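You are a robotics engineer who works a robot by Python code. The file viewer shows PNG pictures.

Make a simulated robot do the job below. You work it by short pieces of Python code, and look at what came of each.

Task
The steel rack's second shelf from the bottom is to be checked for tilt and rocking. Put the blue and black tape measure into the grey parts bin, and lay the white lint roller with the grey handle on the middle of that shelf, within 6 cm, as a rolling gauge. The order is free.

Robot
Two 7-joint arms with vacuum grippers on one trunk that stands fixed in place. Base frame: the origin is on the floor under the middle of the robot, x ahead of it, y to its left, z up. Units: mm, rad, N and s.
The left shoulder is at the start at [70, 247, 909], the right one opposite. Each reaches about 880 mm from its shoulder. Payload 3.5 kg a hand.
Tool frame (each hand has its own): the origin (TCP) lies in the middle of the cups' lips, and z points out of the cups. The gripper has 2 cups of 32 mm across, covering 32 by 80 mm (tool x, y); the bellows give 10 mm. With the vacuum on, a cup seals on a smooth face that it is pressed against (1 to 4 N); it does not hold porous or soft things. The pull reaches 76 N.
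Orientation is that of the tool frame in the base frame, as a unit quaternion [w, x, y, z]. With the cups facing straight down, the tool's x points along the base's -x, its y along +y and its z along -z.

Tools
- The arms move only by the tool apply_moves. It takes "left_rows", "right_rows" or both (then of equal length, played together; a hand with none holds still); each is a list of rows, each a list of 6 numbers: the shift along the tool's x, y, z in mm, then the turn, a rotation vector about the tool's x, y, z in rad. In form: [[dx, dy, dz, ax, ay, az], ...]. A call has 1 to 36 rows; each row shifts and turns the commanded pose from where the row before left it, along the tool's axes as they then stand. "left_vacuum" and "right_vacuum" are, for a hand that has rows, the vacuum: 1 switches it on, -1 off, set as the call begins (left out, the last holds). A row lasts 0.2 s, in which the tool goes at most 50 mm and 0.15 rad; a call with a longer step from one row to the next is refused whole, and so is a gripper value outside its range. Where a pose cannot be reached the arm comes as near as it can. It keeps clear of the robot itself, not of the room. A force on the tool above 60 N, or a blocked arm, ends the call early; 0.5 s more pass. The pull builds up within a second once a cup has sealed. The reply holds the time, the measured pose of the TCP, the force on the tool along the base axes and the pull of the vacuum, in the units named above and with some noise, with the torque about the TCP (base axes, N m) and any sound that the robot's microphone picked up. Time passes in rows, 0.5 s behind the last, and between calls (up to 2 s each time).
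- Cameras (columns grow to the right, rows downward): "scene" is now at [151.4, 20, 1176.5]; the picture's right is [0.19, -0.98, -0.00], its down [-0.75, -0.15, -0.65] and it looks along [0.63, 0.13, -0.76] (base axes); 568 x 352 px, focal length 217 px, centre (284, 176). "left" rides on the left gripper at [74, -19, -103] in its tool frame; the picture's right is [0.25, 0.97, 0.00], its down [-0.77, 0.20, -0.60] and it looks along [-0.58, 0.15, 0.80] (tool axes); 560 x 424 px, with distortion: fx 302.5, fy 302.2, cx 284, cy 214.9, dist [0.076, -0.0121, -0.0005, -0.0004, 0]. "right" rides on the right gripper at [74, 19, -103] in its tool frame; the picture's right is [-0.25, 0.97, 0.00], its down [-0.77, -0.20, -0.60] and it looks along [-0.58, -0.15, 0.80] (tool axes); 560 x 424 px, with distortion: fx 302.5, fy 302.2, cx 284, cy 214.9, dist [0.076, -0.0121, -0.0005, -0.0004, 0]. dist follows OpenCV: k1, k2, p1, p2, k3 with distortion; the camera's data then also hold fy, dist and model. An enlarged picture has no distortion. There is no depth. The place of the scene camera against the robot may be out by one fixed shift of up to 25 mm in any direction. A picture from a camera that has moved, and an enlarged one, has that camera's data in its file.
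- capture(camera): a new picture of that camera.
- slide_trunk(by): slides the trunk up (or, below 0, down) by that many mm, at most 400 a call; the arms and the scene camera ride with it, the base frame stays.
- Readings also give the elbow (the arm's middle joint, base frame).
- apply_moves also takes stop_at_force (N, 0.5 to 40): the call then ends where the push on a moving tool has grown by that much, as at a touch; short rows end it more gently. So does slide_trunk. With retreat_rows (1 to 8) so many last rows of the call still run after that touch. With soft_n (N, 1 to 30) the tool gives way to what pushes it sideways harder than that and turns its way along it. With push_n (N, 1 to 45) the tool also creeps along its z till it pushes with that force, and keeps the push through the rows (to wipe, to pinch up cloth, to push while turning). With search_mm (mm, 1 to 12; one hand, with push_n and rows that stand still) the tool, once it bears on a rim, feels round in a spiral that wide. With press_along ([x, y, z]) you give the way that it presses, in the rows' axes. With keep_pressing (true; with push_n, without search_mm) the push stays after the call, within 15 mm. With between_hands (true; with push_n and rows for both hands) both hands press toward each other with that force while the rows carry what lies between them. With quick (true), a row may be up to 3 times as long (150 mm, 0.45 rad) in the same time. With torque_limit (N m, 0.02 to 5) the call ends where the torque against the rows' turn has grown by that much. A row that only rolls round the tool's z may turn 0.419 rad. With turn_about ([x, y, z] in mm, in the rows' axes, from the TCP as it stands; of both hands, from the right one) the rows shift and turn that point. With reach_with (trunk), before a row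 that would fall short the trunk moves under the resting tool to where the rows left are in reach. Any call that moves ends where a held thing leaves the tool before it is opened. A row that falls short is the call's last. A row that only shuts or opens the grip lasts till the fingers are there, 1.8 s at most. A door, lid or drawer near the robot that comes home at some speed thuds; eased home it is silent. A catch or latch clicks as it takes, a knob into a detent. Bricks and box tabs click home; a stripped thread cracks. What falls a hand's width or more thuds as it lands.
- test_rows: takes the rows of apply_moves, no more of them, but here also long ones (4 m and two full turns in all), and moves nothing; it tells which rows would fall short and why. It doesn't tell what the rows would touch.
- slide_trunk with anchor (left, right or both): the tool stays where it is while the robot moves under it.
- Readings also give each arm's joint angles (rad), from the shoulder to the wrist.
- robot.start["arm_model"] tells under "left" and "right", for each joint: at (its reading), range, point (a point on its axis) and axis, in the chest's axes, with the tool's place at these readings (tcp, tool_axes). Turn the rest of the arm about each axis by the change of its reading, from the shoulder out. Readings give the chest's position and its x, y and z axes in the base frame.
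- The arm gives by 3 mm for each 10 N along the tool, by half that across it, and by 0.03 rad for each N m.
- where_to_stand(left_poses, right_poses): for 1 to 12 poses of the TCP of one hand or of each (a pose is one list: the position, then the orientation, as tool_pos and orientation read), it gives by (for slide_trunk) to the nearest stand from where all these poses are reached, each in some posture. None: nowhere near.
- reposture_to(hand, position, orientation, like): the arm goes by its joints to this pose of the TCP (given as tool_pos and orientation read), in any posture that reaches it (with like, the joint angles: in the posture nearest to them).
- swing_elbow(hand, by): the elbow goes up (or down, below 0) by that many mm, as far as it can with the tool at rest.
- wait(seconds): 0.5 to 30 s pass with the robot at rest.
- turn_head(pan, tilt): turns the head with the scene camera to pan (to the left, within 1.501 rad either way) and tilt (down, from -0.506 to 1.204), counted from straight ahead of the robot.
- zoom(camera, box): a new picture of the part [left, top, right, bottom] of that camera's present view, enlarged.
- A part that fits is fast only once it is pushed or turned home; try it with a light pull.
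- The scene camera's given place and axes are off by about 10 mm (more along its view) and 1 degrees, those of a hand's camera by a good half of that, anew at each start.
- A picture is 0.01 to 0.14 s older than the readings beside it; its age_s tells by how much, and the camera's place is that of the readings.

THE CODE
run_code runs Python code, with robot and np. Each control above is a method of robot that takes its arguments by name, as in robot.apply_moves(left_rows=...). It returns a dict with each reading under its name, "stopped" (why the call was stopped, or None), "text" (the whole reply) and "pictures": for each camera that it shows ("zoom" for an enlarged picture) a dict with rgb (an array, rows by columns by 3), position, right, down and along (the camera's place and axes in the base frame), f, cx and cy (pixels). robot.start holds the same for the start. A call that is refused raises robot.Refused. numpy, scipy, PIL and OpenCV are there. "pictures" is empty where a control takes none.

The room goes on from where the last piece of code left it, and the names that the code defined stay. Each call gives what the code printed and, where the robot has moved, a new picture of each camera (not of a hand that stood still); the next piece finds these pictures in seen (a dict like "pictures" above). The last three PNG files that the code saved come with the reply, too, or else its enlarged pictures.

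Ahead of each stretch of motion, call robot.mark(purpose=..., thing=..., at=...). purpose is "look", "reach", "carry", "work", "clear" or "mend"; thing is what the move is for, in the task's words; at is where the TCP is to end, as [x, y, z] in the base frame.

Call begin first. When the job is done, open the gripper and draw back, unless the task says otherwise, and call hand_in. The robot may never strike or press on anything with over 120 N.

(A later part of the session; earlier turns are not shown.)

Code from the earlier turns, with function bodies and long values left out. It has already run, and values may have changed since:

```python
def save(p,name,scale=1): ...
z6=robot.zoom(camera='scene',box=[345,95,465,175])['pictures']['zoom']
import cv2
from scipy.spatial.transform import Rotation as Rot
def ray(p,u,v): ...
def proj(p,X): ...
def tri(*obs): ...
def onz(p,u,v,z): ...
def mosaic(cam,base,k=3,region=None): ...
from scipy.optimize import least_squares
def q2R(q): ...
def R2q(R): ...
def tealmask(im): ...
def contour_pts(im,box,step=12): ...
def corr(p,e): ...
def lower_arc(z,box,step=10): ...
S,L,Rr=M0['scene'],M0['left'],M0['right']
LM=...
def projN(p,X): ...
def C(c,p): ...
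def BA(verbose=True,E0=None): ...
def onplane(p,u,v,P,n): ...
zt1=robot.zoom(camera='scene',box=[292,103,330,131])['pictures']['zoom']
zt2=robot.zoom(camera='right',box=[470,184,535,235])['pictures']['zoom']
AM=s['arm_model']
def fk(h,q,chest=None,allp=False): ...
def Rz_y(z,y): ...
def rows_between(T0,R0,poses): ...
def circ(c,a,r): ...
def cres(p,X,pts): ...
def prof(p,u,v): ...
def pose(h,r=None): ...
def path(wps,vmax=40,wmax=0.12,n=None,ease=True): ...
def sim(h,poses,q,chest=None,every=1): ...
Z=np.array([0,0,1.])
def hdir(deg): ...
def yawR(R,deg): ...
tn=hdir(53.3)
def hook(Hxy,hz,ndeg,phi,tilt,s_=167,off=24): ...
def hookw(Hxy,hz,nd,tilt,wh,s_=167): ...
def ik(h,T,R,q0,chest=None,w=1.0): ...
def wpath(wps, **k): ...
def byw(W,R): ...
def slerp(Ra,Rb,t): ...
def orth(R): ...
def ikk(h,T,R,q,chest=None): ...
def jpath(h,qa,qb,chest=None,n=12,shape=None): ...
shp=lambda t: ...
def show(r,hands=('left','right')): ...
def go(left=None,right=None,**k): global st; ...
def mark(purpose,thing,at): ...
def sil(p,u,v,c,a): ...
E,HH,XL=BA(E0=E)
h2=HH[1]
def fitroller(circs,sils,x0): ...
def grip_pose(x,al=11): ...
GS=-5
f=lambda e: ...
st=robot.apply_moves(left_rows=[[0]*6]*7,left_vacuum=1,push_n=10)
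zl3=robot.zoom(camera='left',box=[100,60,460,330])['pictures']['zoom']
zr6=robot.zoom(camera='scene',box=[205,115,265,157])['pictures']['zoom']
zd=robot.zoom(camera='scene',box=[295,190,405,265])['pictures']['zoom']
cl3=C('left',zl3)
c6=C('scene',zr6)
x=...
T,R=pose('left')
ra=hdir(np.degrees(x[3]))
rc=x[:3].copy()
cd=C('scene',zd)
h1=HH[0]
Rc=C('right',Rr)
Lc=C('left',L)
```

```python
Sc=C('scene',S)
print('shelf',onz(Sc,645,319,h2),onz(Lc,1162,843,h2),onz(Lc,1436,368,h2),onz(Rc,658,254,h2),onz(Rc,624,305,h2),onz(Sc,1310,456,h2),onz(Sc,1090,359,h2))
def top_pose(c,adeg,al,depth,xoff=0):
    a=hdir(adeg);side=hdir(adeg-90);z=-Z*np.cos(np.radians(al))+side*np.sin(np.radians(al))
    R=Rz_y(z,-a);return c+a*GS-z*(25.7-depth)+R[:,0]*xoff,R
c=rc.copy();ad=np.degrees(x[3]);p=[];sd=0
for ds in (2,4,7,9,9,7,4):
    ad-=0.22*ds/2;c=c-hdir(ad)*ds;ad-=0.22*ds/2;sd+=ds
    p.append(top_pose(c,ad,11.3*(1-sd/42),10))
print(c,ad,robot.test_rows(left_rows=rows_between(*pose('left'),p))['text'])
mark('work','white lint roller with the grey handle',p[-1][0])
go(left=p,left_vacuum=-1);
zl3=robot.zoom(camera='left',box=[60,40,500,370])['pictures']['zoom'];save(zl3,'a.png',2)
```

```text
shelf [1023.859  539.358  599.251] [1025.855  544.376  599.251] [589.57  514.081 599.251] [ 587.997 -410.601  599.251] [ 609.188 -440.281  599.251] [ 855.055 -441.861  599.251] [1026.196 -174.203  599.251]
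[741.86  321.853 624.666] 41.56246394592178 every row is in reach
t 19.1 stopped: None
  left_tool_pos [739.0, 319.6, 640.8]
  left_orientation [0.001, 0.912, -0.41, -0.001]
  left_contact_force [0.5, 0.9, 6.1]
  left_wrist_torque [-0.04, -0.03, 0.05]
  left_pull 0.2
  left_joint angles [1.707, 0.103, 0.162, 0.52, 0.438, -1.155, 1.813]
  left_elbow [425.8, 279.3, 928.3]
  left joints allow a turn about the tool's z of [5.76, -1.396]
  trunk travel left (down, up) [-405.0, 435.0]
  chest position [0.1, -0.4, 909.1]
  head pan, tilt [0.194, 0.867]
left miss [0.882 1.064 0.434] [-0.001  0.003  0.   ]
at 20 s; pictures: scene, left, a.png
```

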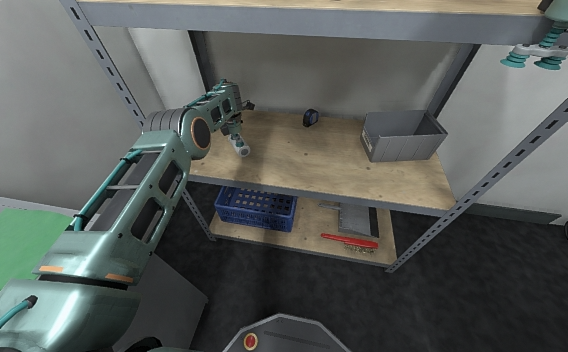

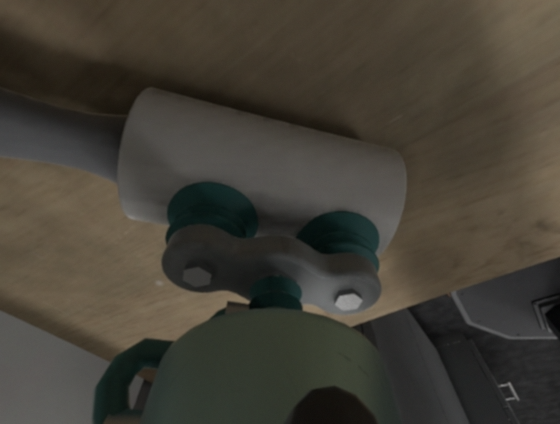

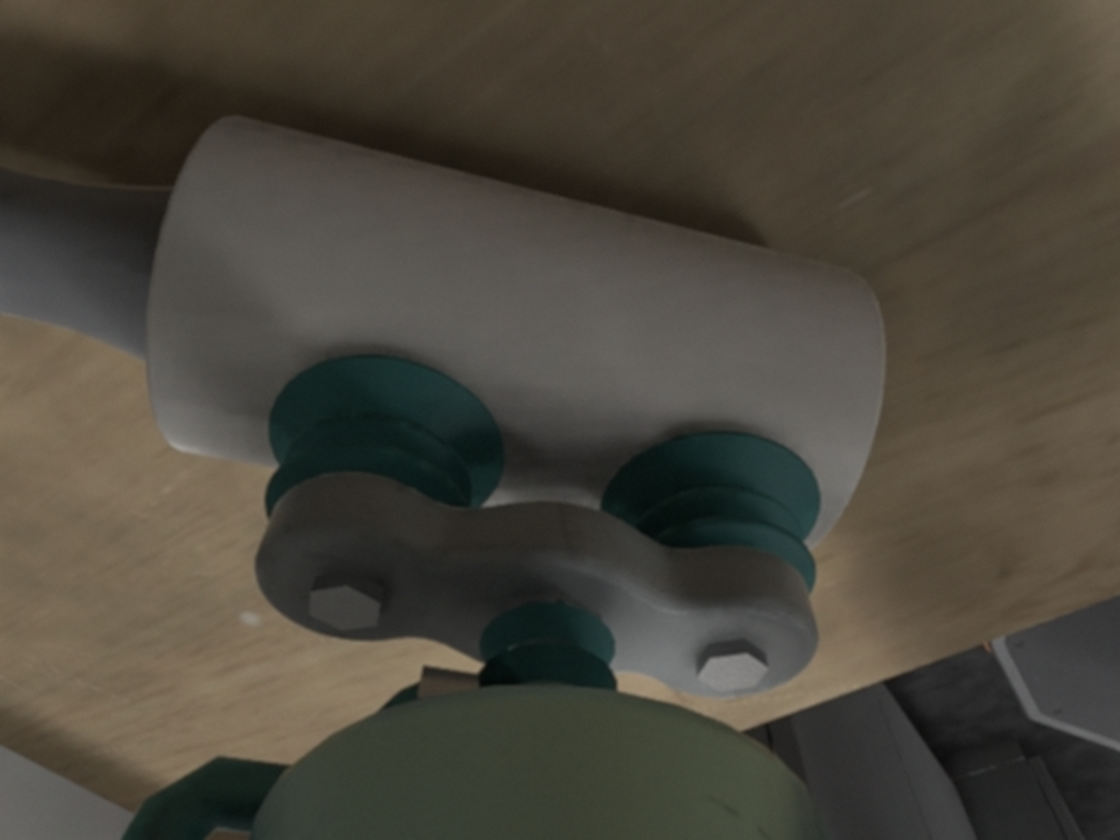

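```python
cl3=C('left',zl3)
def fitroller2(circs,sils,x0):
    def f(x):
        c=np.array([x[0],x[1],624.8]);a=np.array([np.cos(x[2]),np.sin(x[2]),0]);r=25.7;l=99.5;out=[]
        for p,end,pts in circs:out.append(cres(p,circ(c+a*l/2*end,a,r),np.array(pts)/2)/p['f']*np.linalg.norm(c-p['position']))
        for p,pts in sils:out.append([sil(p,u/2,v/2,c,a)-r for u,v in pts])
        return np.concatenate(out)
    o=least_squares(f,x0);print('roller',o.x[:2],np.degrees(o.x[2]),'max res',abs(o.fun).max());return np.array([*o.x[:2],624.8]),np.degrees(o.x[2])
c,ad=fitroller2([(cl3,-1,[(876,297),(885,360),(872,450),(840,515)]),(cl3,1,[(205,138),(170,195),(148,320),(152,400)])],[(cl3,[(260,120),(500,181),(760,244),(200,453),(260,463)])],[*c[:2],np.radians(ad)])
MID=np.array([805,51,h2])
p=[];steps=(3,6,10,13,15,15,13,10,6,3);k=(ad-22)/sum(steps)
T,R=pose('left');x0=(R.T@(T-c))[0];print(x0);sd=0
for ds in steps:
    ad-=k*ds/2;c=c-hdir(ad)*ds;ad-=k*ds/2;sd+=ds
    p.append(top_pose(c,ad,0,9,xoff=x0*(1-1.6*min(1,sd/60))))
mark('work','white lint roller with the grey handle',p[-1][0])
go(left=p);
zl3=robot.zoom(camera='left',box=[60,40,500,370])['pictures']['zoom'];save(zl3,'a.png',2)
```

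```text
roller [745.772 319.21 ] 40.91003395630528 max res 1.5083125769392935
-4.803061207894512
t 21.9 stopped: None
  left_tool_pos [661.7, 264.3, 639.5]
  left_orientation [0.004, 0.83, -0.558, 0.002]
  left_contact_force [1.9, -0.9, 4.2]
  left_wrist_torque [-0.06, -0.03, 0.0]
  left_pull 0.0
  left_joint angles [2.009, 0.159, 0.286, 1.218, 0.445, -0.759, 1.621]
  left_elbow [403.4, 296.9, 1032.5]
  left joints allow a turn about the tool's z of [5.934, -2.094]
  trunk travel left (down, up) [-405.0, 435.0]
  chest position [0.2, -0.4, 909.1]
  head pan, tilt [0.194, 0.867]
left miss [-0.686 -1.531 -2.   ] [-0.009  0.001  0.003]
at 22 s; pictures: scene, left, a.png
```

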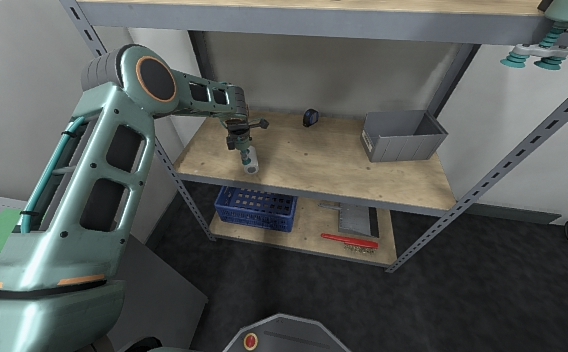

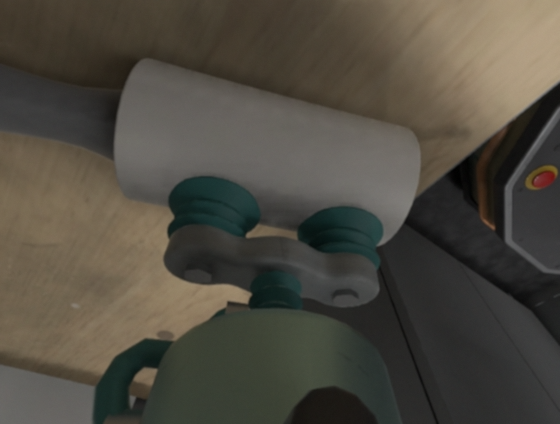

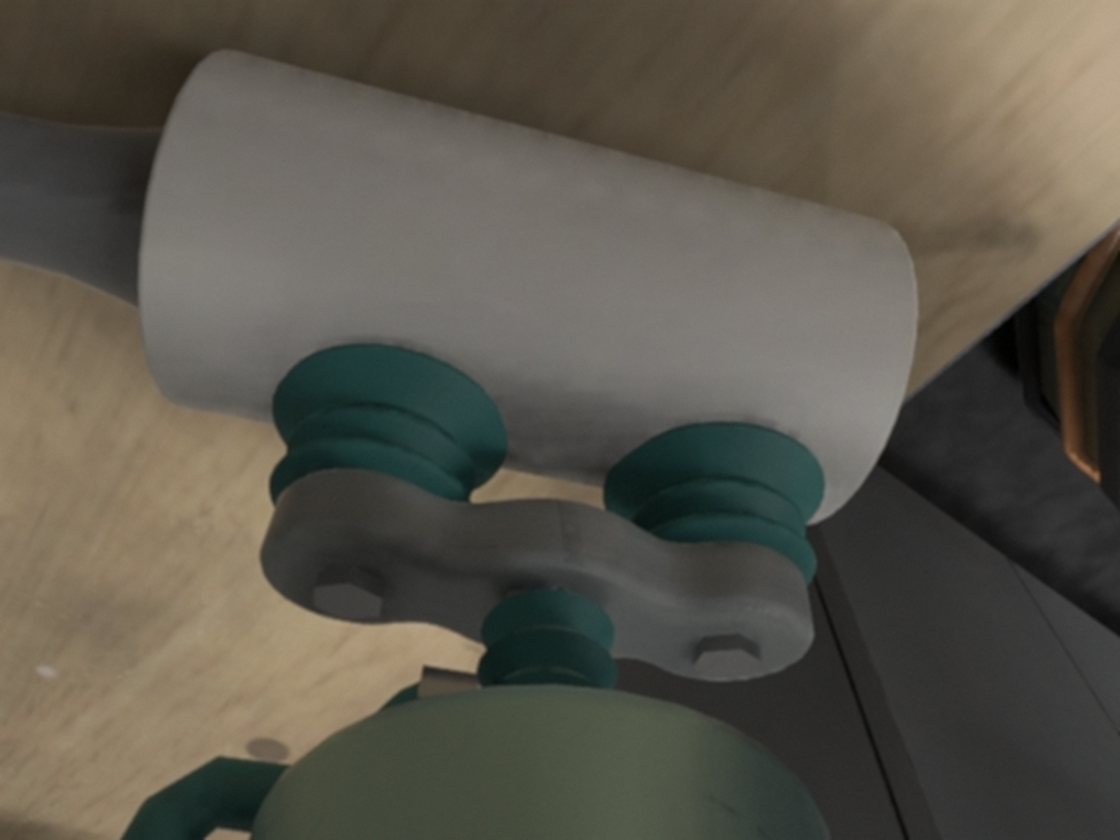

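```python
cl3=C('left',zl3)
c,ad=fitroller2([(cl3,-1,[(905,243),(918,310),(905,400),(875,470),(840,510)]),(cl3,1,[(195,70),(160,140),(140,260),(148,350),(165,395)])],[(cl3,[(260,55),(550,131),(860,213),(220,411),(520,470),(590,483)])],[*c[:2],np.radians(ad)])
T,R=pose('left');print(R.T@(c-T))
z6c=C('scene',z6);t1,t2=C('scene',zt1),C('right',zt2)
A_,_=tri((z6c,173,179),(Lc,123,443));B_,_=tri((z6c,120,77),(Lc,228,660));print(A_,B_);hr=(A_[2]+B_[2])/2
print('rim',hr,[onz(z6c,u,v,hr).round(1) for u,v in((173,179),(178,184),(120,75),(384,63),(477,171))])
print('bottom',onz(z6c,134,296,h2),onz(z6c,391,283,h2),onz(Lc,240,347,h2),onz(Rc,1092,432,h2))
b0,b1=onz(z6c,140,296,h2),onz(z6c,388,283,h2);bl=(b1-b0)/np.linalg.norm(b1-b0);bn=np.cross(Z,bl);print(bl,bn)
for u,v in [(222,197),(179,292),(298,193),(246,289),(373,189),(313,286),(448,186),(381,282),(178,184),(477,171),(134,296),(391,283)]:
    P=onplane(z6c,u,v,b0,bn);print(((P-b0)@bl).round(1),(P[2]-h2).round(1))
cp=[tri((t1,a[0]/2,a[1]/2),(t2,b[0]/2,b[1]/2))[0] for a,b in [((625,281),(639,491)),((711,230),(499,626)),((605,503),(431,279)),((688,452),(303,408)),((381,507),(757,174)),((459,552),(645,130))]]
print(np.array(cp));tc=np.mean(cp[:4],0)+tn*19.2;print('tape',tc)
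print('wall base',onz(Sc,1400,641,0),onz(Sc,1640,672,0),onz(Rc,700,516,0),onz(Rc,240,622,0))
zb1=robot.zoom(camera='scene',box=[355,100,455,166])['pictures']['zoom'];save(zb1,'a.png',2.5)
```

```text
roller [671.208 253.181] 21.8762922198138 max res 0.769356922143834
[13.771 -4.673 14.787]
[ 763.157 -183.383  719.091] [ 895.359 -152.736  719.215]
rim 719.1533004715261 [array([ 763.1, -183.4,  719.2]), array([ 757.7, -186.5,  719.2]), array([ 898.6, -153. ,  719.2]), array([ 952.6, -376.4,  719.2]), array([ 810.1, -410.4,  719.2])]
bottom [ 756.204 -187.935  599.251] [ 808.293 -404.419  599.251] [ 756.287 -188.21   599.251] [ 757.202 -184.381  599.251]
[ 0.236 -0.972  0.   ] [ 0.972  0.236 -0.   ]
31.7 106.6
32.8 2.4
90.9 106.8
90.9 1.8
149.4 107.1
149.2 1.2
208.8 106.4
208.1 1.7
-7.4 121.7
223.8 120.0
-5.3 0.4
217.8 -0.2
[[943.35   50.661 659.348]
 [960.691  37.694 659.254]
 [942.949  50.242 615.081]
 [959.835  37.259 615.144]
 [938.967  88.718 612.453]
 [928.043  73.909 612.881]]
tape [963.181  59.358 637.207]
wall base [1023.793 -947.981    0.   ] [ 1028.559 -1385.199     0.   ] [1033.914 -635.783    0.   ] [ 1027.34  -1381.835     0.   ]
at 22 s; pictures: a.png
```

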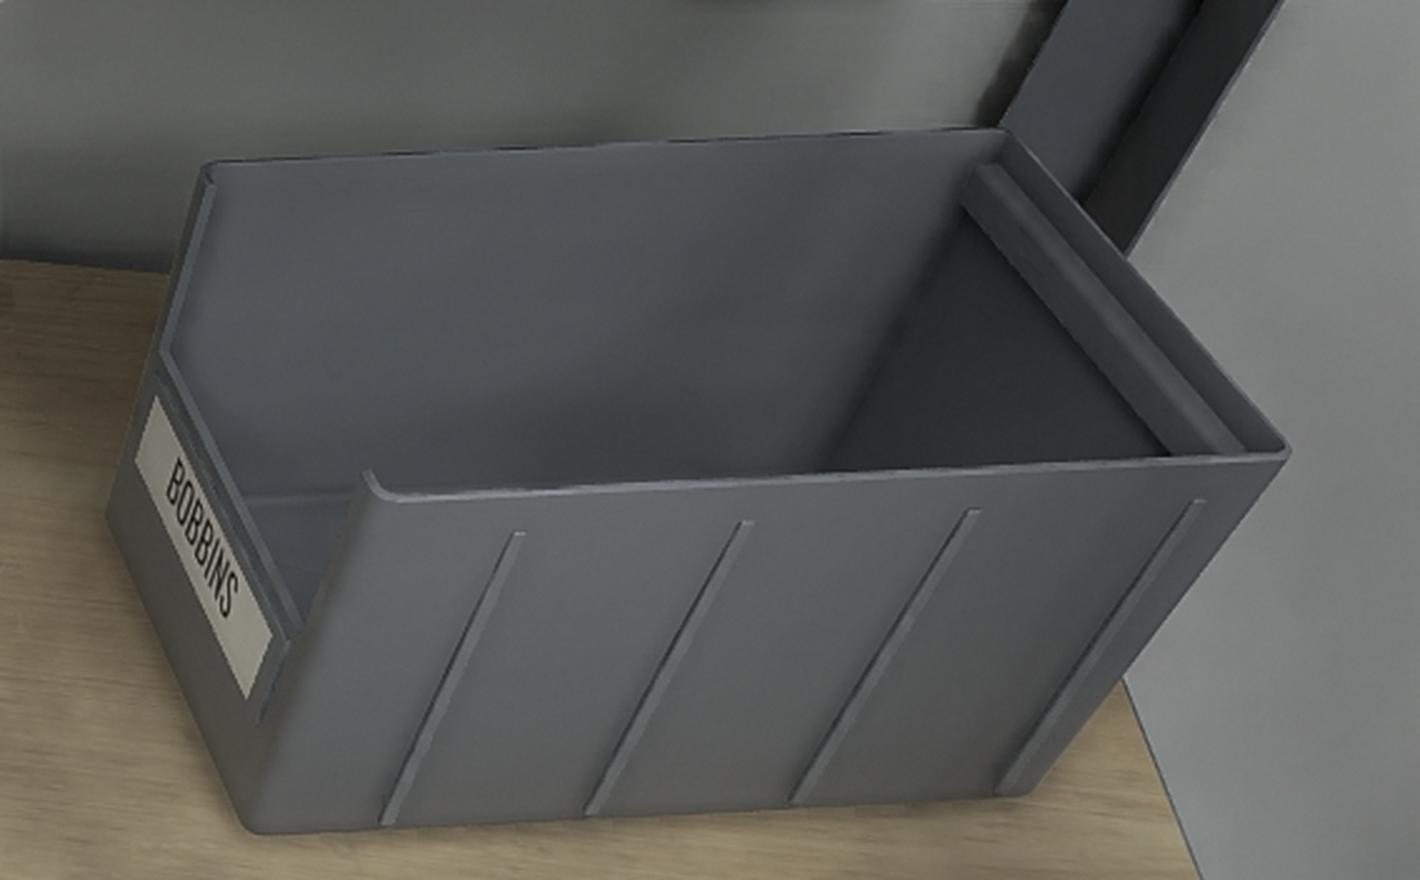

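```python
def boxd(P,lo,hi):
    d=np.maximum(np.maximum(np.array(lo)-P,P-np.array(hi)),0);return np.linalg.norm(d,axis=-1)
ROOM={'upper':([583,-445,1056],[1030,548,1098]),'shelf':([583,-445,556],[1030,548,h2]),'postR':([582,-447,0],[620,-408,2000]),'postL':([582,510,0],[620,550,2000]),
'postRB':([992,-447,0],[1030,-408,2000]),'wall':([1038,-2000,0],[1200,2000,2000]),'cab':([-500,410,0],[302,900,808])}
def spheres(h,q,chest):
    T,R,P=fk(h,q,chest,True);sg=1 if h=='right' else -1;S_=[]
    for t in np.linspace(0.3,1,5):S_.append(('upper',P[1]+(P[3]-P[1])*t,60))
    for t in np.linspace(0,1,7):S_.append(('fore',P[3]+(P[4]-P[3])*t,50))
    S_+=[('j5',P[4],62),('wrist',P[5],50),('flange',T+R@[0,0,-120],38),('body',T+R@[0,0,-75],30),('box',T+R@[-36,0,-83],22),('cam',T+R@[76,20*sg,-125],24),('cup',T+R@[0,24,-12],16),('cup',T+R@[0,-24,-12],16)]
    return S_
def check(h,poses,q,chest,held=None,verbose=4):
    q=np.array(q,float);best={}
    for i,(T,R) in enumerate(poses):
        q,e=ik(h,T,R,q,chest);S_=spheres(h,q,chest)
        if held is not None:S_+=[('held',T+R@p,0) for p in held]
        for n,p,r in S_:
            for k,(lo,hi) in ROOM.items():
                d=boxd(p,lo,hi)-r
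                if k=='shelf' and n=='held':d=p[2]-h2
                kk=k+('/held' if n=='held' else '')
                if d<best.get(kk,(1e9,))[0]:best[kk]=(round(float(d),1),n,i)
        if verbose and(i%verbose==0 or i==len(poses)-1):print(i,T.round(0),'err %.1f'%e,q.round(2),'elb',fk(h,q,chest,True)[2][3].round(0))
    print({k:v for k,v in best.items() if v[0]<100});return q
TR,RR=pose('right');DZ=150;ch=np.array(st['chest position'])-[0,0,DZ]
def Rpy(az,pitch,roll=0):
    # tool z at azimuth az, pitch below level; roll 0: tool x to the left; roll>0 turns the left side down
    z=hdir(az)*np.cos(np.radians(pitch))-Z*np.sin(np.radians(pitch));xx=hdir(az+90)
    return np.stack([xx,np.cross(z,xx),z],1)@Rot.from_rotvec([0,0,-np.radians(roll)]).as_matrix()
baz=np.degrees(np.arctan2(bn[1],bn[0]));print(baz)
GH=64;GL=118
Tb=b0+bl*GL+Z*GH;Rb=Rpy(baz,0);print(Tb)
pa=path([(TR,RR),([525,-291,1038],yawR(RR,-6)),([490,-285,1020],yawR(RR,-25))],n=8)
Ta,Ra=pa[-1][0]-Z*DZ,pa[-1][1]
pb=wpath([(Ta,Ra),byw([530,-280,965],Rpy(30,75)),([768,-266,768],Rpy(8,55))])
pc=wpath([pb[-1],([745,-295,710],Rpy(11,28)),(Tb-bn*25,Rb)])
q=check('right',pa,st['right_joint angles'],st['chest position'])
q=check('right',pb+pc+[(Tb,Rb)],q,ch)
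BINC=np.array([[xx,yy,zz] for xx in (GL+8,GL-224) for yy in (-GH,120-GH) for zz in (0,147)],float)
pd_=path([(Tb,Rb),(Tb-bn*15+Z*35,Rb),([770,-190,790],Rpy(10,0,70)),([810,-60,790],Rpy(5,0,145)),([866,25,750],Rpy(2,0,180))],wmax=0.13)
pe=path([pd_[-1],([866,25,668],Rpy(2,0,180))])+path([([866,25,668],Rpy(2,0,180)),([640,-70,668],Rpy(2,0,180))])
q=check('right',pd_,q,ch,BINC);q=check('right',pe,q,ch,BINC)
allp=[pa[-1]]+[(T+Z*DZ,R) for T,R in pb[::3]+pc[::3]+[(Tb,Rb)]+pd_[::3]+pe[::2]]
print(len(pb),len(pc),len(pd_),len(allp),robot.test_rows(right_rows=rows_between(TR,RR,allp))['text'])
```

```text
13.669874981977303
[ 784.93  -307.586  663.251]
0 [ 553. -294. 1038.] err 0.0 [ 2.78  0.05  0.03  1.31  0.5  -1.46 -0.46] elb [ 227. -262. 1231.]
4 [ 498. -287. 1032.] err 0.0 [ 2.93  0.09  0.11  1.54  0.59 -1.36 -0.2 ] elb [ 175. -277. 1251.]
7 [ 490. -285. 1020.] err 0.0 [ 2.95  0.11  0.13  1.61  0.56 -1.32 -0.01] elb [ 167. -283. 1253.]
{'upper': (1.0, 'box', 0), 'postR': (67.4, 'wrist', 0)}
0 [ 491. -283.  864.] err 0.0 [ 2.95  0.12  0.14  1.63  0.54 -1.3   0.06] elb [ 167. -287. 1102.]
4 [ 534. -261.  803.] err 0.0 [ 2.86  0.23  0.21  1.71  0.38 -1.02  0.65] elb [ 196. -323. 1086.]
8 [ 652. -256.  767.] err 0.0 [ 2.64  0.19  0.16  1.52  0.16 -0.73  1.11] elb [ 266. -311. 1052.]
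12 [ 768. -266.  768.] err 0.0 [ 2.4   0.11  0.09  1.15  0.04 -0.65  1.34] elb [ 334. -285.  999.]
16 [ 743. -287.  727.] err 0.0 [ 2.48  0.21  0.01  1.57 -0.13 -0.02  1.26] elb [ 309. -321. 1017.]
20 [ 758. -306.  682.] err 0.0 [ 2.28  0.36 -0.    1.62 -0.5   0.53  0.94] elb [ 344. -374.  952.]
24 [ 785. -308.  663.] err 0.0 [ 2.06  0.39  0.03  1.43 -0.75  0.68  0.79] elb [ 376. -382.  888.]
{'upper': (39.1, 'j5', 10), 'shelf': (14.1, 'wrist', 24), 'postR': (-29.1, 'j5', 24)}
0 [ 780. -309.  675.] err 0.0 [ 2.1   0.39  0.01  1.47 -0.75  0.68  0.79] elb [ 371. -383.  900.]
4 [ 770. -278.  757.] err 0.0 [ 2.32  0.27 -0.03  1.6  -0.58  0.71  0.63] elb [ 342. -345.  972.]
8 [ 770. -229.  783.] err 0.0 [ 2.39  0.09 -0.03  1.64 -0.39  0.78  0.38] elb [ 335. -281.  999.]
12 [ 771. -175.  790.] err 0.0 [ 2.42 -0.1  -0.03  1.64 -0.18  0.78  0.17] elb [ 327. -212. 1007.]
16 [ 782. -128.  790.] err 0.0 [ 2.41 -0.28 -0.04  1.57  0.03  0.71 -0.05] elb [ 323. -148.  993.]
20 [802. -78. 790.] err 0.0 [ 2.34 -0.4  -0.02  1.42  0.22  0.61 -0.39] elb [ 328. -108.  965.]
24 [840. -11. 771.] err 0.0 [ 2.14 -0.4   0.15  1.07  0.4   0.48 -1.03] elb [ 362. -103.  910.]
27 [866.  25. 750.] err 0.0 [ 1.93 -0.4   0.26  0.72  0.46  0.39 -1.5 ] elb [ 385. -100.  847.]
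{'shelf': (25.8, 'wrist', 0), 'postR': (-24.0, 'j5', 0), 'shelf/held': (11.8, 'held', 0), 'postRB/held': (54.1, 'held', 0), 'wall/held': (20.7, 'held', 27)}
0 [866.  25. 741.] err 0.0 [ 1.92 -0.4   0.26  0.72  0.47  0.41 -1.5 ] elb [ 387. -100.  842.]
4 [866.  25. 668.] err 0.0 [ 1.76 -0.4   0.26  0.65  0.46  0.5  -1.53] elb [ 396. -100.  792.]
8 [769. -16. 668.] err 0.0 [ 2.1  -0.4   0.3   1.37  0.68  0.8  -1.12] elb [366. -99. 897.]
12 [651. -65. 668.] err 0.0 [ 2.24 -0.4   0.43  1.88  1.19  1.   -0.56] elb [342. -96. 937.]
13 [640. -70. 668.] err 0.0 [ 2.24 -0.4   0.44  1.92  1.27  1.01 -0.49] elb [342. -95. 937.]
{'shelf': (18.7, 'wrist', 7), 'shelf/held': (12.7, 'held', 4), 'wall/held': (20.7, 'held', 4)}
13 11 28 28 every row is in reach
at 22 s; pictures: scene
```

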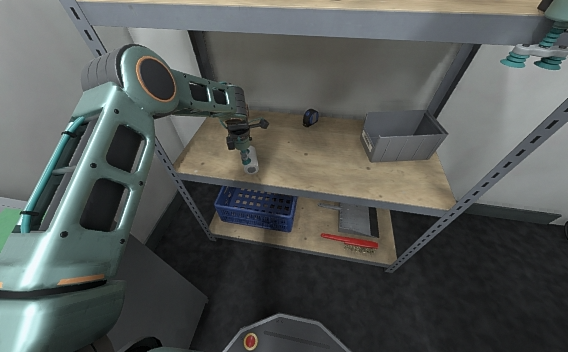

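```python
def ik(h,T,R,q0,chest=None,w=2.0):
    lo,hi=np.array(AM[h]['range']).T;lo=lo.copy();lo[3]=0.17
    def f(q):
        t,r=fk(h,q,chest);return np.r_[t-T,Rot.from_matrix(R.T@r).as_rotvec()*300,(q-q0)*w]
    o=least_squares(f,np.clip(q0,lo+1e-4,hi-1e-4),bounds=(lo,hi));return o.x,np.linalg.norm(o.fun[:6])
DZ=170;ch=np.array(st['chest position'])-[0,0,DZ]
GH=66;GL=65
Tb=b0+bl*GL+Z*GH;Rb=Rpy(baz,0);print(Tb)
pa=path([(TR,RR),([525,-291,1040],yawR(RR,-5)),([490,-280,1025],yawR(RR,-25))],n=8)
Ta,Ra=pa[-1][0]-Z*DZ,pa[-1][1]
pb=wpath([(Ta,Ra),byw([530,-270,965],Rpy(30,75)),([768,-260,768],Rpy(8,55))])
pc=wpath([pb[-1],([738,-262,712],Rpy(11,28)),(Tb-bn*25,Rb)])
q=check('right',pa,st['right_joint angles'],st['chest position'])
q=check('right',pb+pc+[(Tb,Rb)],q,ch);print(fk('right',q,ch,True)[2])
BINC=np.array([[xx,yy,zz] for xx in (GL+8,GL-224) for yy in (-GH,120-GH) for zz in (0,147)],float)
pd_=path([(Tb,Rb),(Tb-bn*15+Z*35,Rb),([775,-180,745],Rpy(10,0,70)),([805,-90,750],Rpy(5,0,145)),([866,-20,750],Rpy(4,0,180))],wmax=0.13)
pe=path([pd_[-1],([866,-20,668],Rpy(4,0,180))])+path([([866,-20,668],Rpy(4,0,180)),([640,-110,668],Rpy(4,0,180))])
q=check('right',pd_,q,ch,BINC);q=check('right',pe,q,ch,BINC)
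TL,RL=pose('left')
pl_=[(TL+Z*d,RL) for d in (3,7,12)]+path([(TL+Z*12,RL),(TL+Z*40-RL[:,0]*12,RL),(TL+Z*50-RL[:,0]*45,RL)],n=5)
q=check('left',pl_,st['left_joint angles'],st['chest position']);q=check('left',pl_[-1:]*3,q,ch)
allp=[pa[-1]]+[(T+Z*DZ,R) for T,R in pb[::3]+pc[::3]+[(Tb,Rb)]+pd_[::3]+pe[::2]]
print(len(pb),len(pc),len(pd_),len(allp),robot.test_rows(right_rows=rows_between(TR,RR,allp))['text'])
```

```text
[ 772.405 -256.087  665.251]
0 [ 553. -294. 1039.] err 0.0 [ 2.78  0.04  0.03  1.31  0.5  -1.46 -0.47] elb [ 226. -262. 1232.]
4 [ 497. -284. 1035.] err 0.0 [ 2.93  0.1   0.14  1.53  0.66 -1.37 -0.25] elb [ 175. -277. 1251.]
7 [ 490. -280. 1025.] err 0.0 [ 2.94  0.13  0.2   1.58  0.73 -1.32 -0.11] elb [ 172. -287. 1251.]
{'upper': (1.7, 'box', 0), 'postR': (67.4, 'wrist', 0)}
0 [ 491. -277.  850.] err 0.0 [ 2.93  0.15  0.22  1.59  0.74 -1.3  -0.06] elb [ 174. -293. 1079.]
4 [ 534. -252.  800.] err 0.0 [ 2.8   0.34  0.46  1.64  0.79 -1.02  0.46] elb [ 210. -352. 1052.]
8 [ 653. -247.  768.] err 0.0 [ 2.56  0.36  0.56  1.44  0.72 -0.7   0.81] elb [ 279. -358. 1008.]
12 [ 768. -260.  768.] err 0.0 [ 2.33  0.26  0.56  1.04  0.64 -0.61  0.9 ] elb [ 342. -322.  960.]
16 [ 739. -262.  729.] err 0.0 [2.4  0.52 0.6  1.56 0.43 0.   0.94] elb [ 304. -409.  957.]
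20 [ 747. -262.  685.] err 0.0 [ 2.21  0.67  0.54  1.72 -0.11  0.52  0.63] elb [ 319. -455.  892.]
24 [ 772. -256.  665.] err 0.0 [ 2.01  0.63  0.53  1.58 -0.51  0.62  0.43] elb [ 352. -444.  842.]
{'upper': (30.9, 'j5', 10), 'shelf': (16.1, 'wrist', 24), 'postR': (7.6, 'j5', 24)}
[[  70.1   -174.6    739.2  ]
 [  70.1   -247.1    739.2  ]
 [ 148.72  -309.842  776.208]
 [ 351.857 -443.675  841.87 ]
 [ 536.011 -355.757  684.05 ]
 [ 587.787 -301.005  665.327]
 [ 641.232 -288.018  665.305]]
0 [ 767. -257.  677.] err 0.0 [ 2.04  0.64  0.53  1.61 -0.49  0.62  0.43] elb [ 345. -448.  850.]
4 [ 762. -237.  731.] err 0.0 [ 2.21  0.56  0.47  1.67 -0.35  0.68  0.24] elb [ 335. -425.  903.]
8 [ 769. -205.  741.] err 0.0 [ 2.28  0.38  0.37  1.65 -0.27  0.77 -0.02] elb [ 345. -368.  935.]
12 [ 778. -169.  746.] err 0.0 [ 2.32  0.18  0.29  1.61 -0.12  0.78 -0.22] elb [ 349. -301.  958.]
16 [ 786. -138.  749.] err 0.0 [ 2.34 -0.02  0.22  1.56  0.06  0.76 -0.41] elb [ 348. -232.  966.]
20 [ 799. -103.  750.] err 0.0 [ 2.32 -0.23  0.13  1.46  0.22  0.71 -0.61] elb [ 346. -162.  952.]
24 [836. -50. 750.] err 0.0 [ 2.19 -0.4   0.01  1.19  0.3   0.54 -0.94] elb [ 356. -107.  904.]
27 [866. -20. 750.] err 0.0 [ 2.06 -0.4   0.04  0.92  0.33  0.4  -1.28] elb [ 374. -106.  866.]
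{'shelf': (27.9, 'wrist', 0), 'postR': (10.2, 'j5', 0), 'shelf/held': (11.8, 'held', 0), 'postRB/held': (54.0, 'held', 0), 'wall/held': (20.3, 'held', 27)}
0 [866. -20. 741.] err 0.0 [ 2.05 -0.4   0.04  0.92  0.34  0.42 -1.28] elb [ 376. -106.  862.]
4 [866. -20. 668.] err 0.0 [ 1.91 -0.4   0.04  0.89  0.37  0.51 -1.28] elb [ 390. -106.  818.]
8 [769. -59. 668.] err 0.0 [ 2.19 -0.39  0.17  1.49  0.52  0.83 -1.09] elb [ 356. -107.  904.]
12 [ 651. -106.  668.] err 0.0 [ 2.32 -0.29  0.37  1.99  1.01  1.1  -0.7 ] elb [ 338. -133.  948.]
13 [ 640. -110.  668.] err 0.0 [ 2.31 -0.29  0.39  2.02  1.11  1.12 -0.62] elb [ 340. -135.  947.]
{'shelf': (18.7, 'wrist', 7), 'shelf/held': (14.7, 'held', 4), 'wall/held': (20.3, 'held', 4)}
0 [662. 264. 642.] err 0.0 [ 2.01  0.16  0.29  1.22  0.45 -0.76  1.62] elb [ 403.  294. 1034.]
4 [659. 270. 672.] err 0.0 [ 2.08  0.17  0.28  1.25  0.46 -0.8   1.61] elb [ 394.  298. 1055.]
7 [645. 306. 689.] err 0.0 [ 2.14  0.23  0.24  1.32  0.46 -0.79  1.56] elb [ 380.  321. 1074.]
{'upper': (46.0, 'fore', 6), 'shelf': (39.1, 'cup', 0)}
0 [645. 306. 689.] err 0.0 [ 2.4   0.15  0.15  1.22  0.51 -1.14  1.51] elb [333. 295. 978.]
2 [645. 306. 689.] err 0.0 [ 2.4   0.15  0.15  1.22  0.51 -1.14  1.51] elb [333. 295. 978.]
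{'upper': (81.9, 'j5', 2), 'shelf': (85.8, 'cup', 2), 'cab': (87.6, 'upper', 2)}
13 11 28 28 every row is in reach
at 22 s; pictures: scene
```

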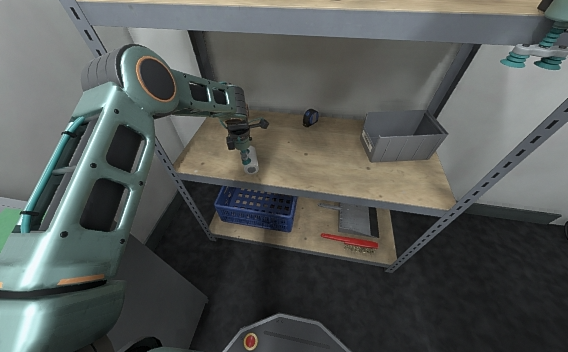

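```python
mark('clear','white lint roller with the grey handle',pl_[-1][0])
go(left=pl_)
mark('reach','grey parts bin',Tb)
go(right=pa)
st=robot.slide_trunk(by=-DZ,anchor='left');show(st)
```

```text
t 23.8 stopped: None
  left_tool_pos [646.6, 305.9, 687.3]
  left_orientation [0.004, 0.83, -0.558, 0.0]
  left_contact_force [-0.4, -0.6, -0.8]
  left_wrist_torque [0.05, -0.03, 0.0]
  left_pull 0.0
  left_joint angles [2.136, 0.229, 0.243, 1.311, 0.463, -0.792, 1.559]
  left_elbow [383.4, 320.9, 1071.2]
  left joints allow a turn about the tool's z of [5.76, -2.094]
  trunk travel left (down, up) [-405.0, 435.0]
  chest position [0.5, -0.2, 909.1]
  head pan, tilt [0.194, 0.867]
left miss [ 1.885 -0.07  -1.85 ] [ 0.002  0.003 -0.   ]
t 25.8 stopped: None
  right_tool_pos [493.0, -278.3, 1025.8]
  right_orientation [0.001, 0.217, 0.976, 0.001]
  right_contact_force [-0.7, -0.3, -0.6]
  right_wrist_torque [-0.01, -0.04, 0.01]
  right_pull 0.0
  right_joint angles [2.932, 0.127, 0.197, 1.573, 0.724, -1.325, -0.103]
  right_elbow [172.7, -286.1, 1247.8]
  right joints allow a turn about the tool's z of [3.491, -2.967]
  trunk travel left (down, up) [-405.0, 435.0]
  chest position [-0.4, 1.0, 908.6]
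  head pan, tilt [0.194, 0.867]
right miss [3.  1.7 0.8] [ 0.002 -0.002 -0.001]
t 29.0 stopped: None
  left_tool_pos [646.4, 305.8, 687.7]
  left_orientation [0.004, 0.83, -0.558, 0.0]
  left_contact_force [0.6, 0.4, -0.5]
  left_wrist_torque [0.0, 0.02, 0.0]
  left_pull 0.1
  left_joint angles [2.388, 0.147, 0.157, 1.218, 0.513, -1.136, 1.501]
  left_elbow [334.7, 292.3, 978.8]
  right_tool_pos [491.3, -279.0, 855.2]
  right_orientation [0.002, 0.217, 0.976, 0.0]
  right_contact_force [-0.8, 0.0, 0.4]
  right_wrist_torque [0.01, 0.02, 0.04]
  right_pull 0.1
  right_joint angles [2.932, 0.126, 0.194, 1.571, 0.721, -1.326, -0.103]
  right_elbow [170.6, -284.8, 1081.8]
  trunk travel left (down, up) [-235.0, 605.0]
  chest position [-0.1, -0.0, 739.1]
  head pan, tilt [0.194, 0.867]
at 29 s; pictures: scene, right, left
```

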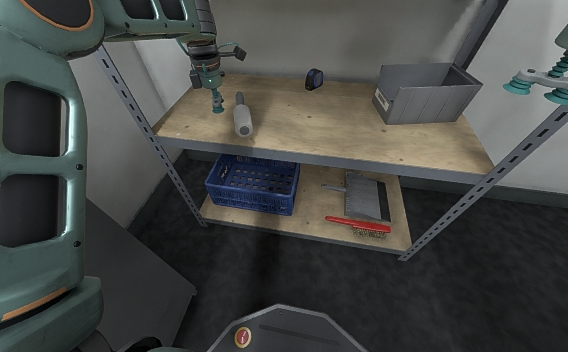

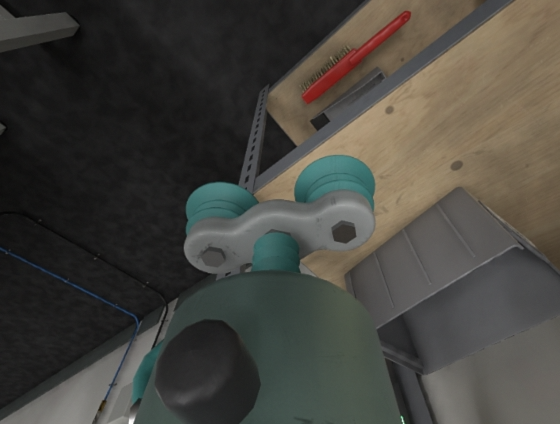

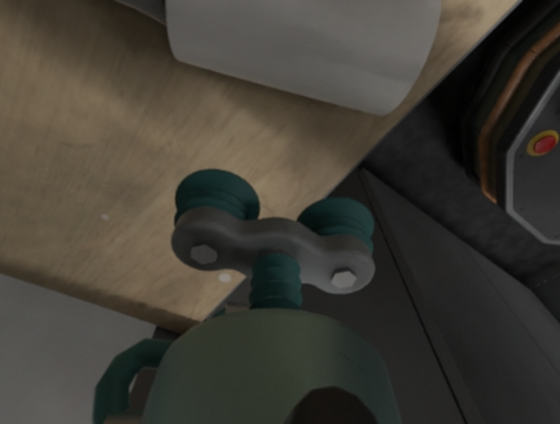

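```python
pr=C('right',seen['right']);print('foot at right',onz(pr,78,22,0),onz(pr,3,130,0))
R1=mosaic('right',seen['right'],region=(280,0,560,424));S1=mosaic('scene',seen['scene'],region=(150,30,568,270));st1=st
pb=wpath([pose('right'),byw([525,-270,962],Rpy(30,75)),([768,-260,766],Rpy(8,55))])
check('right',pb,st['right_joint angles'],st['chest position'],verbose=0)
mark('reach','grey parts bin',pb[-1][0])
go(right=pb);
R2=mosaic('right',robot.capture(camera='right')['pictures']['right'],k=2);save(R2,'a.png')
```

```text
foot at right [ 166.035 -694.912    0.   ] [  171.478 -1144.278     0.   ]
{'upper': (33.2, 'j5', 10), 'postR': (84.9, 'wrist', 10)}
t 32.2 stopped: None
  right_tool_pos [768.7, -259.7, 765.8]
  right_orientation [0.195, 0.627, 0.72, 0.225]
  right_contact_force [0.1, -0.5, 0.3]
  right_wrist_torque [-0.04, 0.01, -0.01]
  right_pull 0.0
  right_joint angles [2.321, 0.257, 0.559, 1.038, 0.642, -0.614, 0.897]
  right_elbow [344.4, -321.6, 959.8]
  right joints allow a turn about the tool's z of [2.793, -5.585]
  trunk travel left (down, up) [-235.0, 605.0]
  chest position [-0.2, -0.0, 739.1]
  head pan, tilt [0.194, 0.867]
right miss [ 0.7  0.3 -0.2] [ 0.     0.006 -0.001]
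at 32 s; pictures: scene, right, a.png
```

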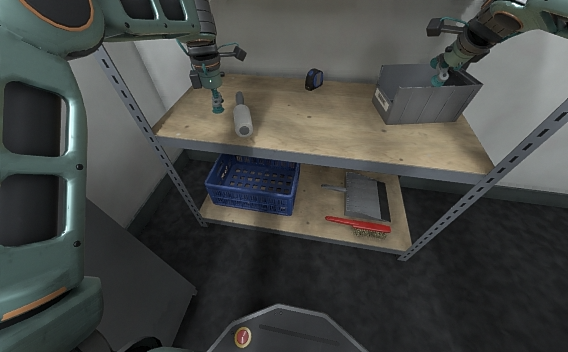

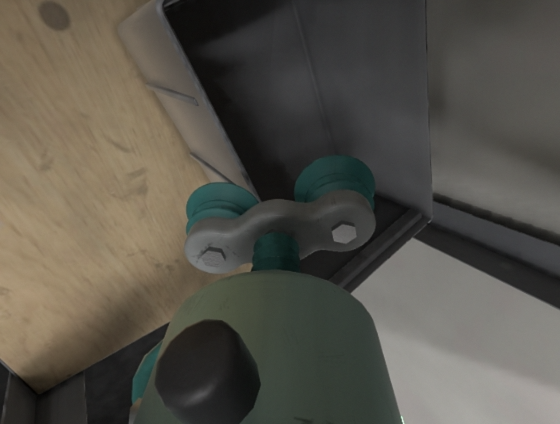

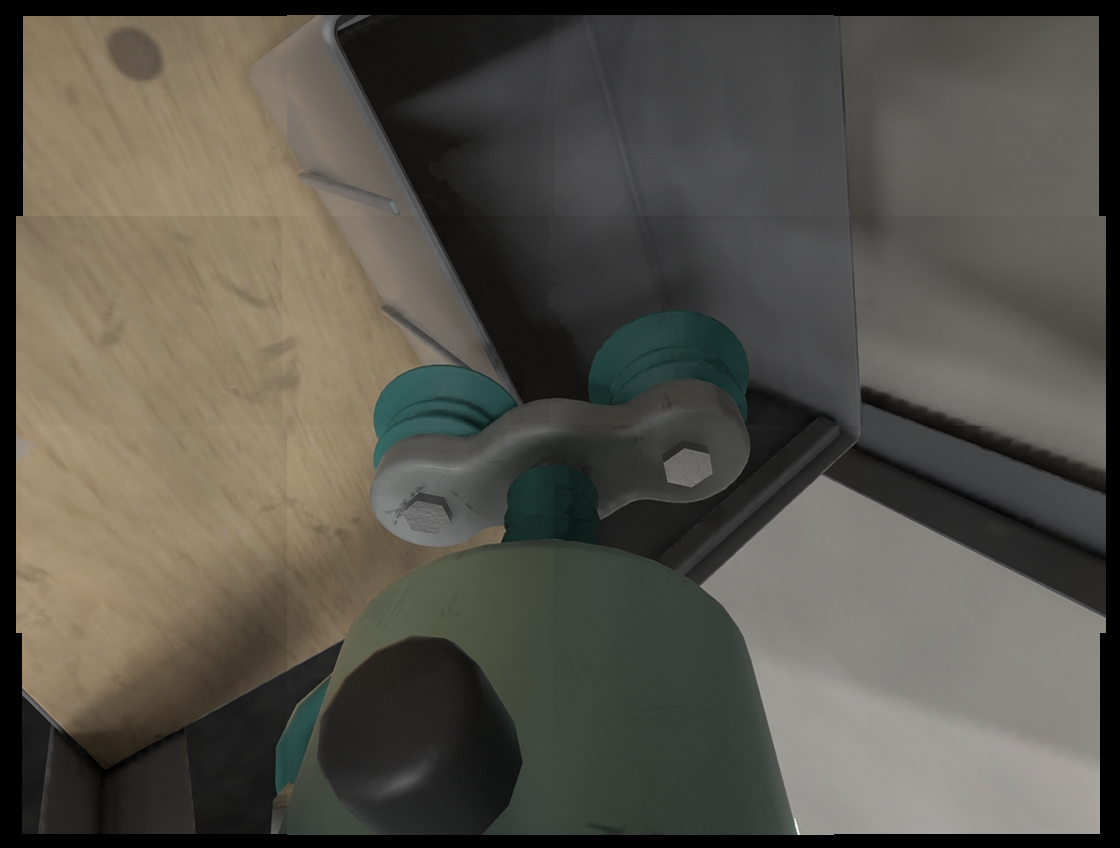

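```python
def blob(p,uv,rad,dark=True):
    u,v=int(uv[0]),int(uv[1]);w=p['rgb'][v-rad:v+rad+1,u-rad:u+rad+1].astype(float).mean(2)
    w=cv2.GaussianBlur(w,(0,0),1);bg=np.median(w);ex=np.percentile(w,2) if dark else np.percentile(w,98)
    m=((w<(bg+ex)/2) if dark else (w>(bg+ex)/2)).astype(np.uint8)
    n,lab,stt,cen=cv2.connectedComponentsWithStats(m);i=1+np.argmax(stt[1:,4]);return cen[i]+[u-rad,v-rad]
for n,cam,p,rad in [('A','right',R1,45),('B','right',R1,35),('A','scene',S1,12),('B','scene',S1,12),('C','scene',S1,12)]:
    pr_=proj(C(cam,p),XL[n]);uv=blob(p,pr_,rad);print(n,cam,pr_,uv-pr_);LM[n][1].append((cam,p,*uv))
print(proj(C('right',R2),XL['A']));LM['A'][1].append(('right',R2,135,53.5))
LM['rib1t']=(0,[('scene',zb1,519/2.5,534/2.5),('right',R2,394,209)])
LM['rib1b']=(0,[('scene',zb1,388/2.5,824/2.5),('right',R2,300,176)])
LM['rib2b']=(0,[('scene',zb1,592/2.5,814/2.5),('right',R2,383,309)])
LM['binC']=(0,[('scene',zb1,1003/2.5,129/2.5),('right',R2,858,439)])
E,HH,XL=BA(E0=E);h2=HH[1]
R2c=C('right',R2)
print('post',onz(R2c,52,722,h2),onz(R2c,104,768,h2),onz(R2c,184,728,h2),'bin corner',onz(R2c,250,75,h2),'rim',onz(R2c,327,45,h2+120),onz(R2c,505,385,h2+120),'far',onz(R2c,841,20,h2+120))
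```

```text
A right [1358.428  498.484] [-0.233  1.103]
B right [1163.255  331.776] [-0.442  2.925]
A scene [1151.318  392.691] [-0.395 -0.196]
B scene [1203.134  479.393] [-0.019 -0.443]
C scene [926.984 350.885] [ 0.247 -0.531]
[119.837  53.022]
[[ -2.233  -1.109 -13.9     0.004  -0.003   0.019]
 [  2.684  -0.054   5.681   0.007   0.003   0.004]
 [  2.2     5.318   0.122   0.008  -0.001  -0.002]] 
 [[0.985 0.657 0.36  0.001 0.001 0.001]
 [0.253 0.206 0.584 0.001 0.001 0.001]
 [0.254 0.249 0.614 0.001 0.001 0.001]] 
h [ 96.234 597.467] [3.787 0.725]
A [ 727.609 -177.628  597.362] [0.439 0.32  0.717] maxres 0.8
B [ 606.207 -209.299  597.432] [0.514 0.396 0.748] maxres 0.9
C [763.932  56.593 597.496] [0.818 0.466 0.771] maxres 0.8
D [774.124  95.34  597.483] [0.85  0.536 0.783] maxres 0.2
E [822.981 134.956 597.458] [0.943 0.586 0.785] maxres 0.6
F [646.704 437.133 597.484] [0.98  0.968 0.782] maxres 0.3
W [606.945 444.948 597.492] [0.939 0.967 0.781] maxres 0.7
G [ 637.091 -286.769  597.404] [0.804 0.613 0.78 ] maxres 1.8
k1 [648.393  14.381  96.239] [1.31  0.883 3.78 ] maxres 0.6
k2 [597.744 366.99   96.229] [1.533 1.595 3.795] maxres 0.3
brush [647.438 -70.934 172.089] [1.235 0.958 3.795] maxres 4.2
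cap [671.715 355.315 623.142] [1.687 1.567 2.791] maxres 0.8
hole [796.487 522.724 633.529] [3.116 3.108 3.578] maxres 0.3
ctf [948.127  51.705 657.85 ] [2.221 1.131 1.955] maxres 0.3
ctb [965.104  38.703 658.466] [2.344 1.118 2.01 ] maxres 0.4
cbf [946.864  50.732 614.502] [2.303 1.169 2.197] maxres 0.6
cbb [964.302  38.12  614.632] [2.402 1.141 2.219] maxres 0.2
hookL [943.402  90.16  611.036] [2.27  1.282 2.178] maxres 0.6
hookR [932.903  75.07  610.221] [2.192 1.212 2.139] maxres 0.1
wd [708.931 436.128 597.595] [0.389 0.399 0.775] maxres 2.3
rib1t [ 761.956 -222.767  708.823] [0.615 0.402 1.543] maxres 0.3
rib1b [ 762.14  -221.514  605.128] [0.587 0.429 1.908] maxres 1.8
rib2b [ 776.926 -279.169  603.453] [0.691 0.746 1.975] maxres 1.0
binC [ 941.868 -368.601  727.314] [4.413 3.206 2.745] maxres 0.9
{'cup0': 0.2, 'cup1': 0.3, 'cup2': 0.2, 'cup3': 0.4, 'cup4': 0.9, 'cup5': 1.0, 'cup6': 0.4, 'cup7': 0.3, 'cup8': 1.2, 'cup9': 1.2, 'v0': 1.0, 'v1': 0.3, 'v2': 0.3}
post [ 590.726 -404.776  597.467] [ 592.173 -442.35   597.467] [ 625.107 -444.526  597.467] bin corner [ 758.941 -187.873  597.467] rim [ 755.272 -188.54   717.467] [ 776.856 -274.869  717.467] far [ 917.584 -200.354  717.467]
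at 32 s; pictures: none, as the robot has not moved
```

```python
ROOM['postR']=([585,-447,0],[626,-405,2000]);ROOM['shelf']=([586,-445,556],[1032,550,h2]);ROOM['wall']=([1042,-2000,0],[1200,2000,2000])
def axes_(h,q):
    m=AM[h];R=np.eye(3);out=[]
    for i in range(7):
        a=np.array(m['axis'][i]);a=a/np.linalg.norm(a);out.append(R@a);R=R@Rot.from_rotvec(a*(q[i]-m['at'][i])).as_matrix()
    return out
def wristclr(h,q,chest):
    P=fk(h,q,chest,True)[2];A=axes_(h,q);out={}
    for n,c_,a,hl,r in (('j5',P[4],A[4],52,38),('j6',P[5],A[5],50,36)):
        pts=np.vstack([circ(c_+a*t,a+1e-6,r) for t in np.linspace(-hl,hl,5)])
        out[n]={k:round(float(boxd(pts,*ROOM[k]).min()),1) for k in('postR','shelf')}
    return out
GL=62;GH=66
Tb=b0+bl*GL;Tb[2]=h2+GH;Rb=Rpy(baz,0)
pc=wpath([pose('right'),([735,-258,714],Rpy(11,28)),(Tb-bn*15,Rb)])
q=np.array(st['right_joint angles'])
for T,R in pc+[(Tb,Rb),(Tb+bn*15,Rb)]:
    q,e=ik('right',T,R,q,ch);lowcup=T+R@[0,-40,0];upcup=T+R@[0,40,0]
    print(T.round(0),q.round(2),wristclr('right',q,ch),'gap',round((b0-upcup)@bn),round(upcup[2]),round((b0-lowcup)@bn),round(lowcup[2]))
```

```text
[ 764. -260.  762.] [ 2.34  0.29  0.58  1.12  0.62 -0.53  0.91] {'j5': {'postR': 85.0, 'shelf': 287.2}, 'j6': {'postR': 71.1, 'shelf': 264.7}} gap -23 786 41 738
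[ 755. -260.  753.] [ 2.38  0.36  0.6   1.27  0.58 -0.38  0.94] {'j5': {'postR': 75.0, 'shelf': 275.9}, 'j6': {'postR': 65.6, 'shelf': 247.3}} gap -12 780 48 727
[ 742. -259.  742.] [ 2.41  0.45  0.61  1.45  0.52 -0.18  0.95] {'j5': {'postR': 65.8, 'shelf': 259.4}, 'j6': {'postR': 61.7, 'shelf': 220.3}} gap 3 771 58 712
[ 733. -259.  730.] [2.41 0.52 0.6  1.58 0.44 0.01 0.95] {'j5': {'postR': 61.1, 'shelf': 242.6}, 'j6': {'postR': 58.2, 'shelf': 192.0}} gap 15 762 63 698
[ 732. -258.  719.] [2.39 0.57 0.59 1.66 0.35 0.17 0.91] {'j5': {'postR': 56.0, 'shelf': 222.8}, 'j6': {'postR': 55.5, 'shelf': 162.8}} gap 19 753 60 685
[ 740. -258.  708.] [2.34 0.6  0.58 1.69 0.23 0.3  0.84] {'j5': {'postR': 47.1, 'shelf': 197.4}, 'j6': {'postR': 52.9, 'shelf': 131.7}} gap 16 744 49 671
[ 747. -257.  697.] [2.28 0.63 0.57 1.7  0.08 0.42 0.76] {'j5': {'postR': 38.0, 'shelf': 170.1}, 'j6': {'postR': 50.8, 'shelf': 100.0}} gap 13 735 38 659
[ 752. -257.  686.] [ 2.21  0.65  0.55  1.7  -0.1   0.52  0.65] {'j5': {'postR': 29.9, 'shelf': 140.3}, 'j6': {'postR': 49.7, 'shelf': 68.5}} gap 12 725 29 647
[ 755. -257.  675.] [ 2.12  0.65  0.53  1.68 -0.31  0.6   0.53] {'j5': {'postR': 22.9, 'shelf': 104.7}, 'j6': {'postR': 50.0, 'shelf': 37.5}} gap 12 715 21 635
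[ 757. -257.  667.] [ 2.06  0.65  0.51  1.66 -0.47  0.63  0.44] {'j5': {'postR': 18.7, 'shelf': 77.9}, 'j6': {'postR': 51.0, 'shelf': 17.4}} gap 14 707 17 627
[ 757. -257.  663.] [ 2.03  0.64  0.5   1.64 -0.55  0.65  0.4 ] {'j5': {'postR': 16.8, 'shelf': 64.1}, 'j6': {'postR': 51.7, 'shelf': 7.5}} gap 15 703 15 623
[ 772. -253.  663.] [ 2.01  0.62  0.52  1.58 -0.52  0.63  0.43] {'j5': {'postR': 9.2, 'shelf': 61.1}, 'j6': {'postR': 53.6, 'shelf': 5.6}} gap 0 703 0 623
[ 786. -250.  663.] [ 1.99  0.59  0.54  1.52 -0.49  0.61  0.47] {'j5': {'postR': 3.7, 'shelf': 55.7}, 'j6': {'postR': 56.2, 'shelf': 5.2}} gap -15 703 -15 623
at 32 s; pictures: none, as the robot has not moved
```

```python
GL=56;GH=73
Tb=b0+bl*GL;Tb[2]=h2+GH
def ik3(h,T,R,q0,chest,q3):
    lo,hi=np.array(AM[h]['range']).T
    f=lambda q:(lambda t,r:np.r_[t-T,Rot.from_matrix(R.T@r).as_rotvec()*300,100*(q[2]-q3)])(*fk(h,q,chest))
    return least_squares(f,np.clip(q0,lo+1e-4,hi-1e-4),bounds=(lo,hi)).x
for q3 in (0.8,0.5,0.2,0,-0.2,-0.4):
    qq=ik3('right',Tb,Rb,q,ch,q3);print(qq.round(2),fk('right',qq,ch,True)[2][3].round(0),wristclr('right',qq,ch))
def ik2(h,T,R,q0,chest,q2):
    lo,hi=np.array(AM[h]['range']).T
    f=lambda q:(lambda t,r:np.r_[t-T,Rot.from_matrix(R.T@r).as_rotvec()*300,100*(q[1]-q2)])(*fk(h,q,chest))
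    return least_squares(f,np.clip(q0,lo+1e-4,hi-1e-4),bounds=(lo,hi)).x
for q2 in (0.1,0,-0.1,-0.2):
    qq=ik2('right',Tb,Rb,qq,ch,q2);print(qq.round(2),fk('right',qq,ch,True)[2][3].round(0),wristclr('right',qq,ch))
```

```text
[ 1.89  0.73  0.8   1.6  -0.41  0.58  0.26] [ 343. -470.  807.] {'j5': {'postR': 18.3, 'shelf': 58.4}, 'j6': {'postR': 65.2, 'shelf': 15.5}}
[ 2.04  0.6   0.5   1.6  -0.51  0.65  0.46] [ 354. -435.  852.] {'j5': {'postR': 13.1, 'shelf': 68.8}, 'j6': {'postR': 58.6, 'shelf': 12.3}}
[ 2.14  0.4   0.2   1.59 -0.61  0.74  0.71] [ 366. -381.  892.] {'j5': {'postR': 11.9, 'shelf': 78.1}, 'j6': {'postR': 53.2, 'shelf': 11.7}}
[ 2.17  0.24  0.    1.58 -0.66  0.81  0.91] [ 374. -332.  910.] {'j5': {'postR': 18.5, 'shelf': 84.3}, 'j6': {'postR': 51.3, 'shelf': 14.0}}
[ 2.18  0.06 -0.2   1.58 -0.68  0.9   1.14] [ 380. -276.  917.] {'j5': {'postR': 35.6, 'shelf': 92.2}, 'j6': {'postR': 51.8, 'shelf': 19.6}}
[ 2.15 -0.12 -0.4   1.58 -0.66  1.    1.41] [ 384. -216.  910.] {'j5': {'postR': 59.3, 'shelf': 99.2}, 'j6': {'postR': 55.8, 'shelf': 29.7}}
[ 2.18  0.1  -0.16  1.58 -0.68  0.88  1.09] [ 379. -288.  917.] {'j5': {'postR': 31.3, 'shelf': 90.4}, 'j6': {'postR': 51.4, 'shelf': 18.1}}
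[ 2.17  0.   -0.27  1.58 -0.68  0.93  1.23] [ 382. -255.  917.] {'j5': {'postR': 43.6, 'shelf': 94.5}, 'j6': {'postR': 52.7, 'shelf': 22.5}}
[ 2.15 -0.1  -0.38  1.58 -0.67  0.99  1.38] [ 384. -223.  912.] {'j5': {'postR': 56.9, 'shelf': 98.4}, 'j6': {'postR': 55.2, 'shelf': 28.4}}
[ 2.13 -0.2  -0.49  1.58 -0.63  1.04  1.55] [ 384. -190.  902.] {'j5': {'postR': 70.3, 'shelf': 102.1}, 'j6': {'postR': 58.9, 'shelf': 36.0}}
at 32 s; pictures: none, as the robot has not moved
```

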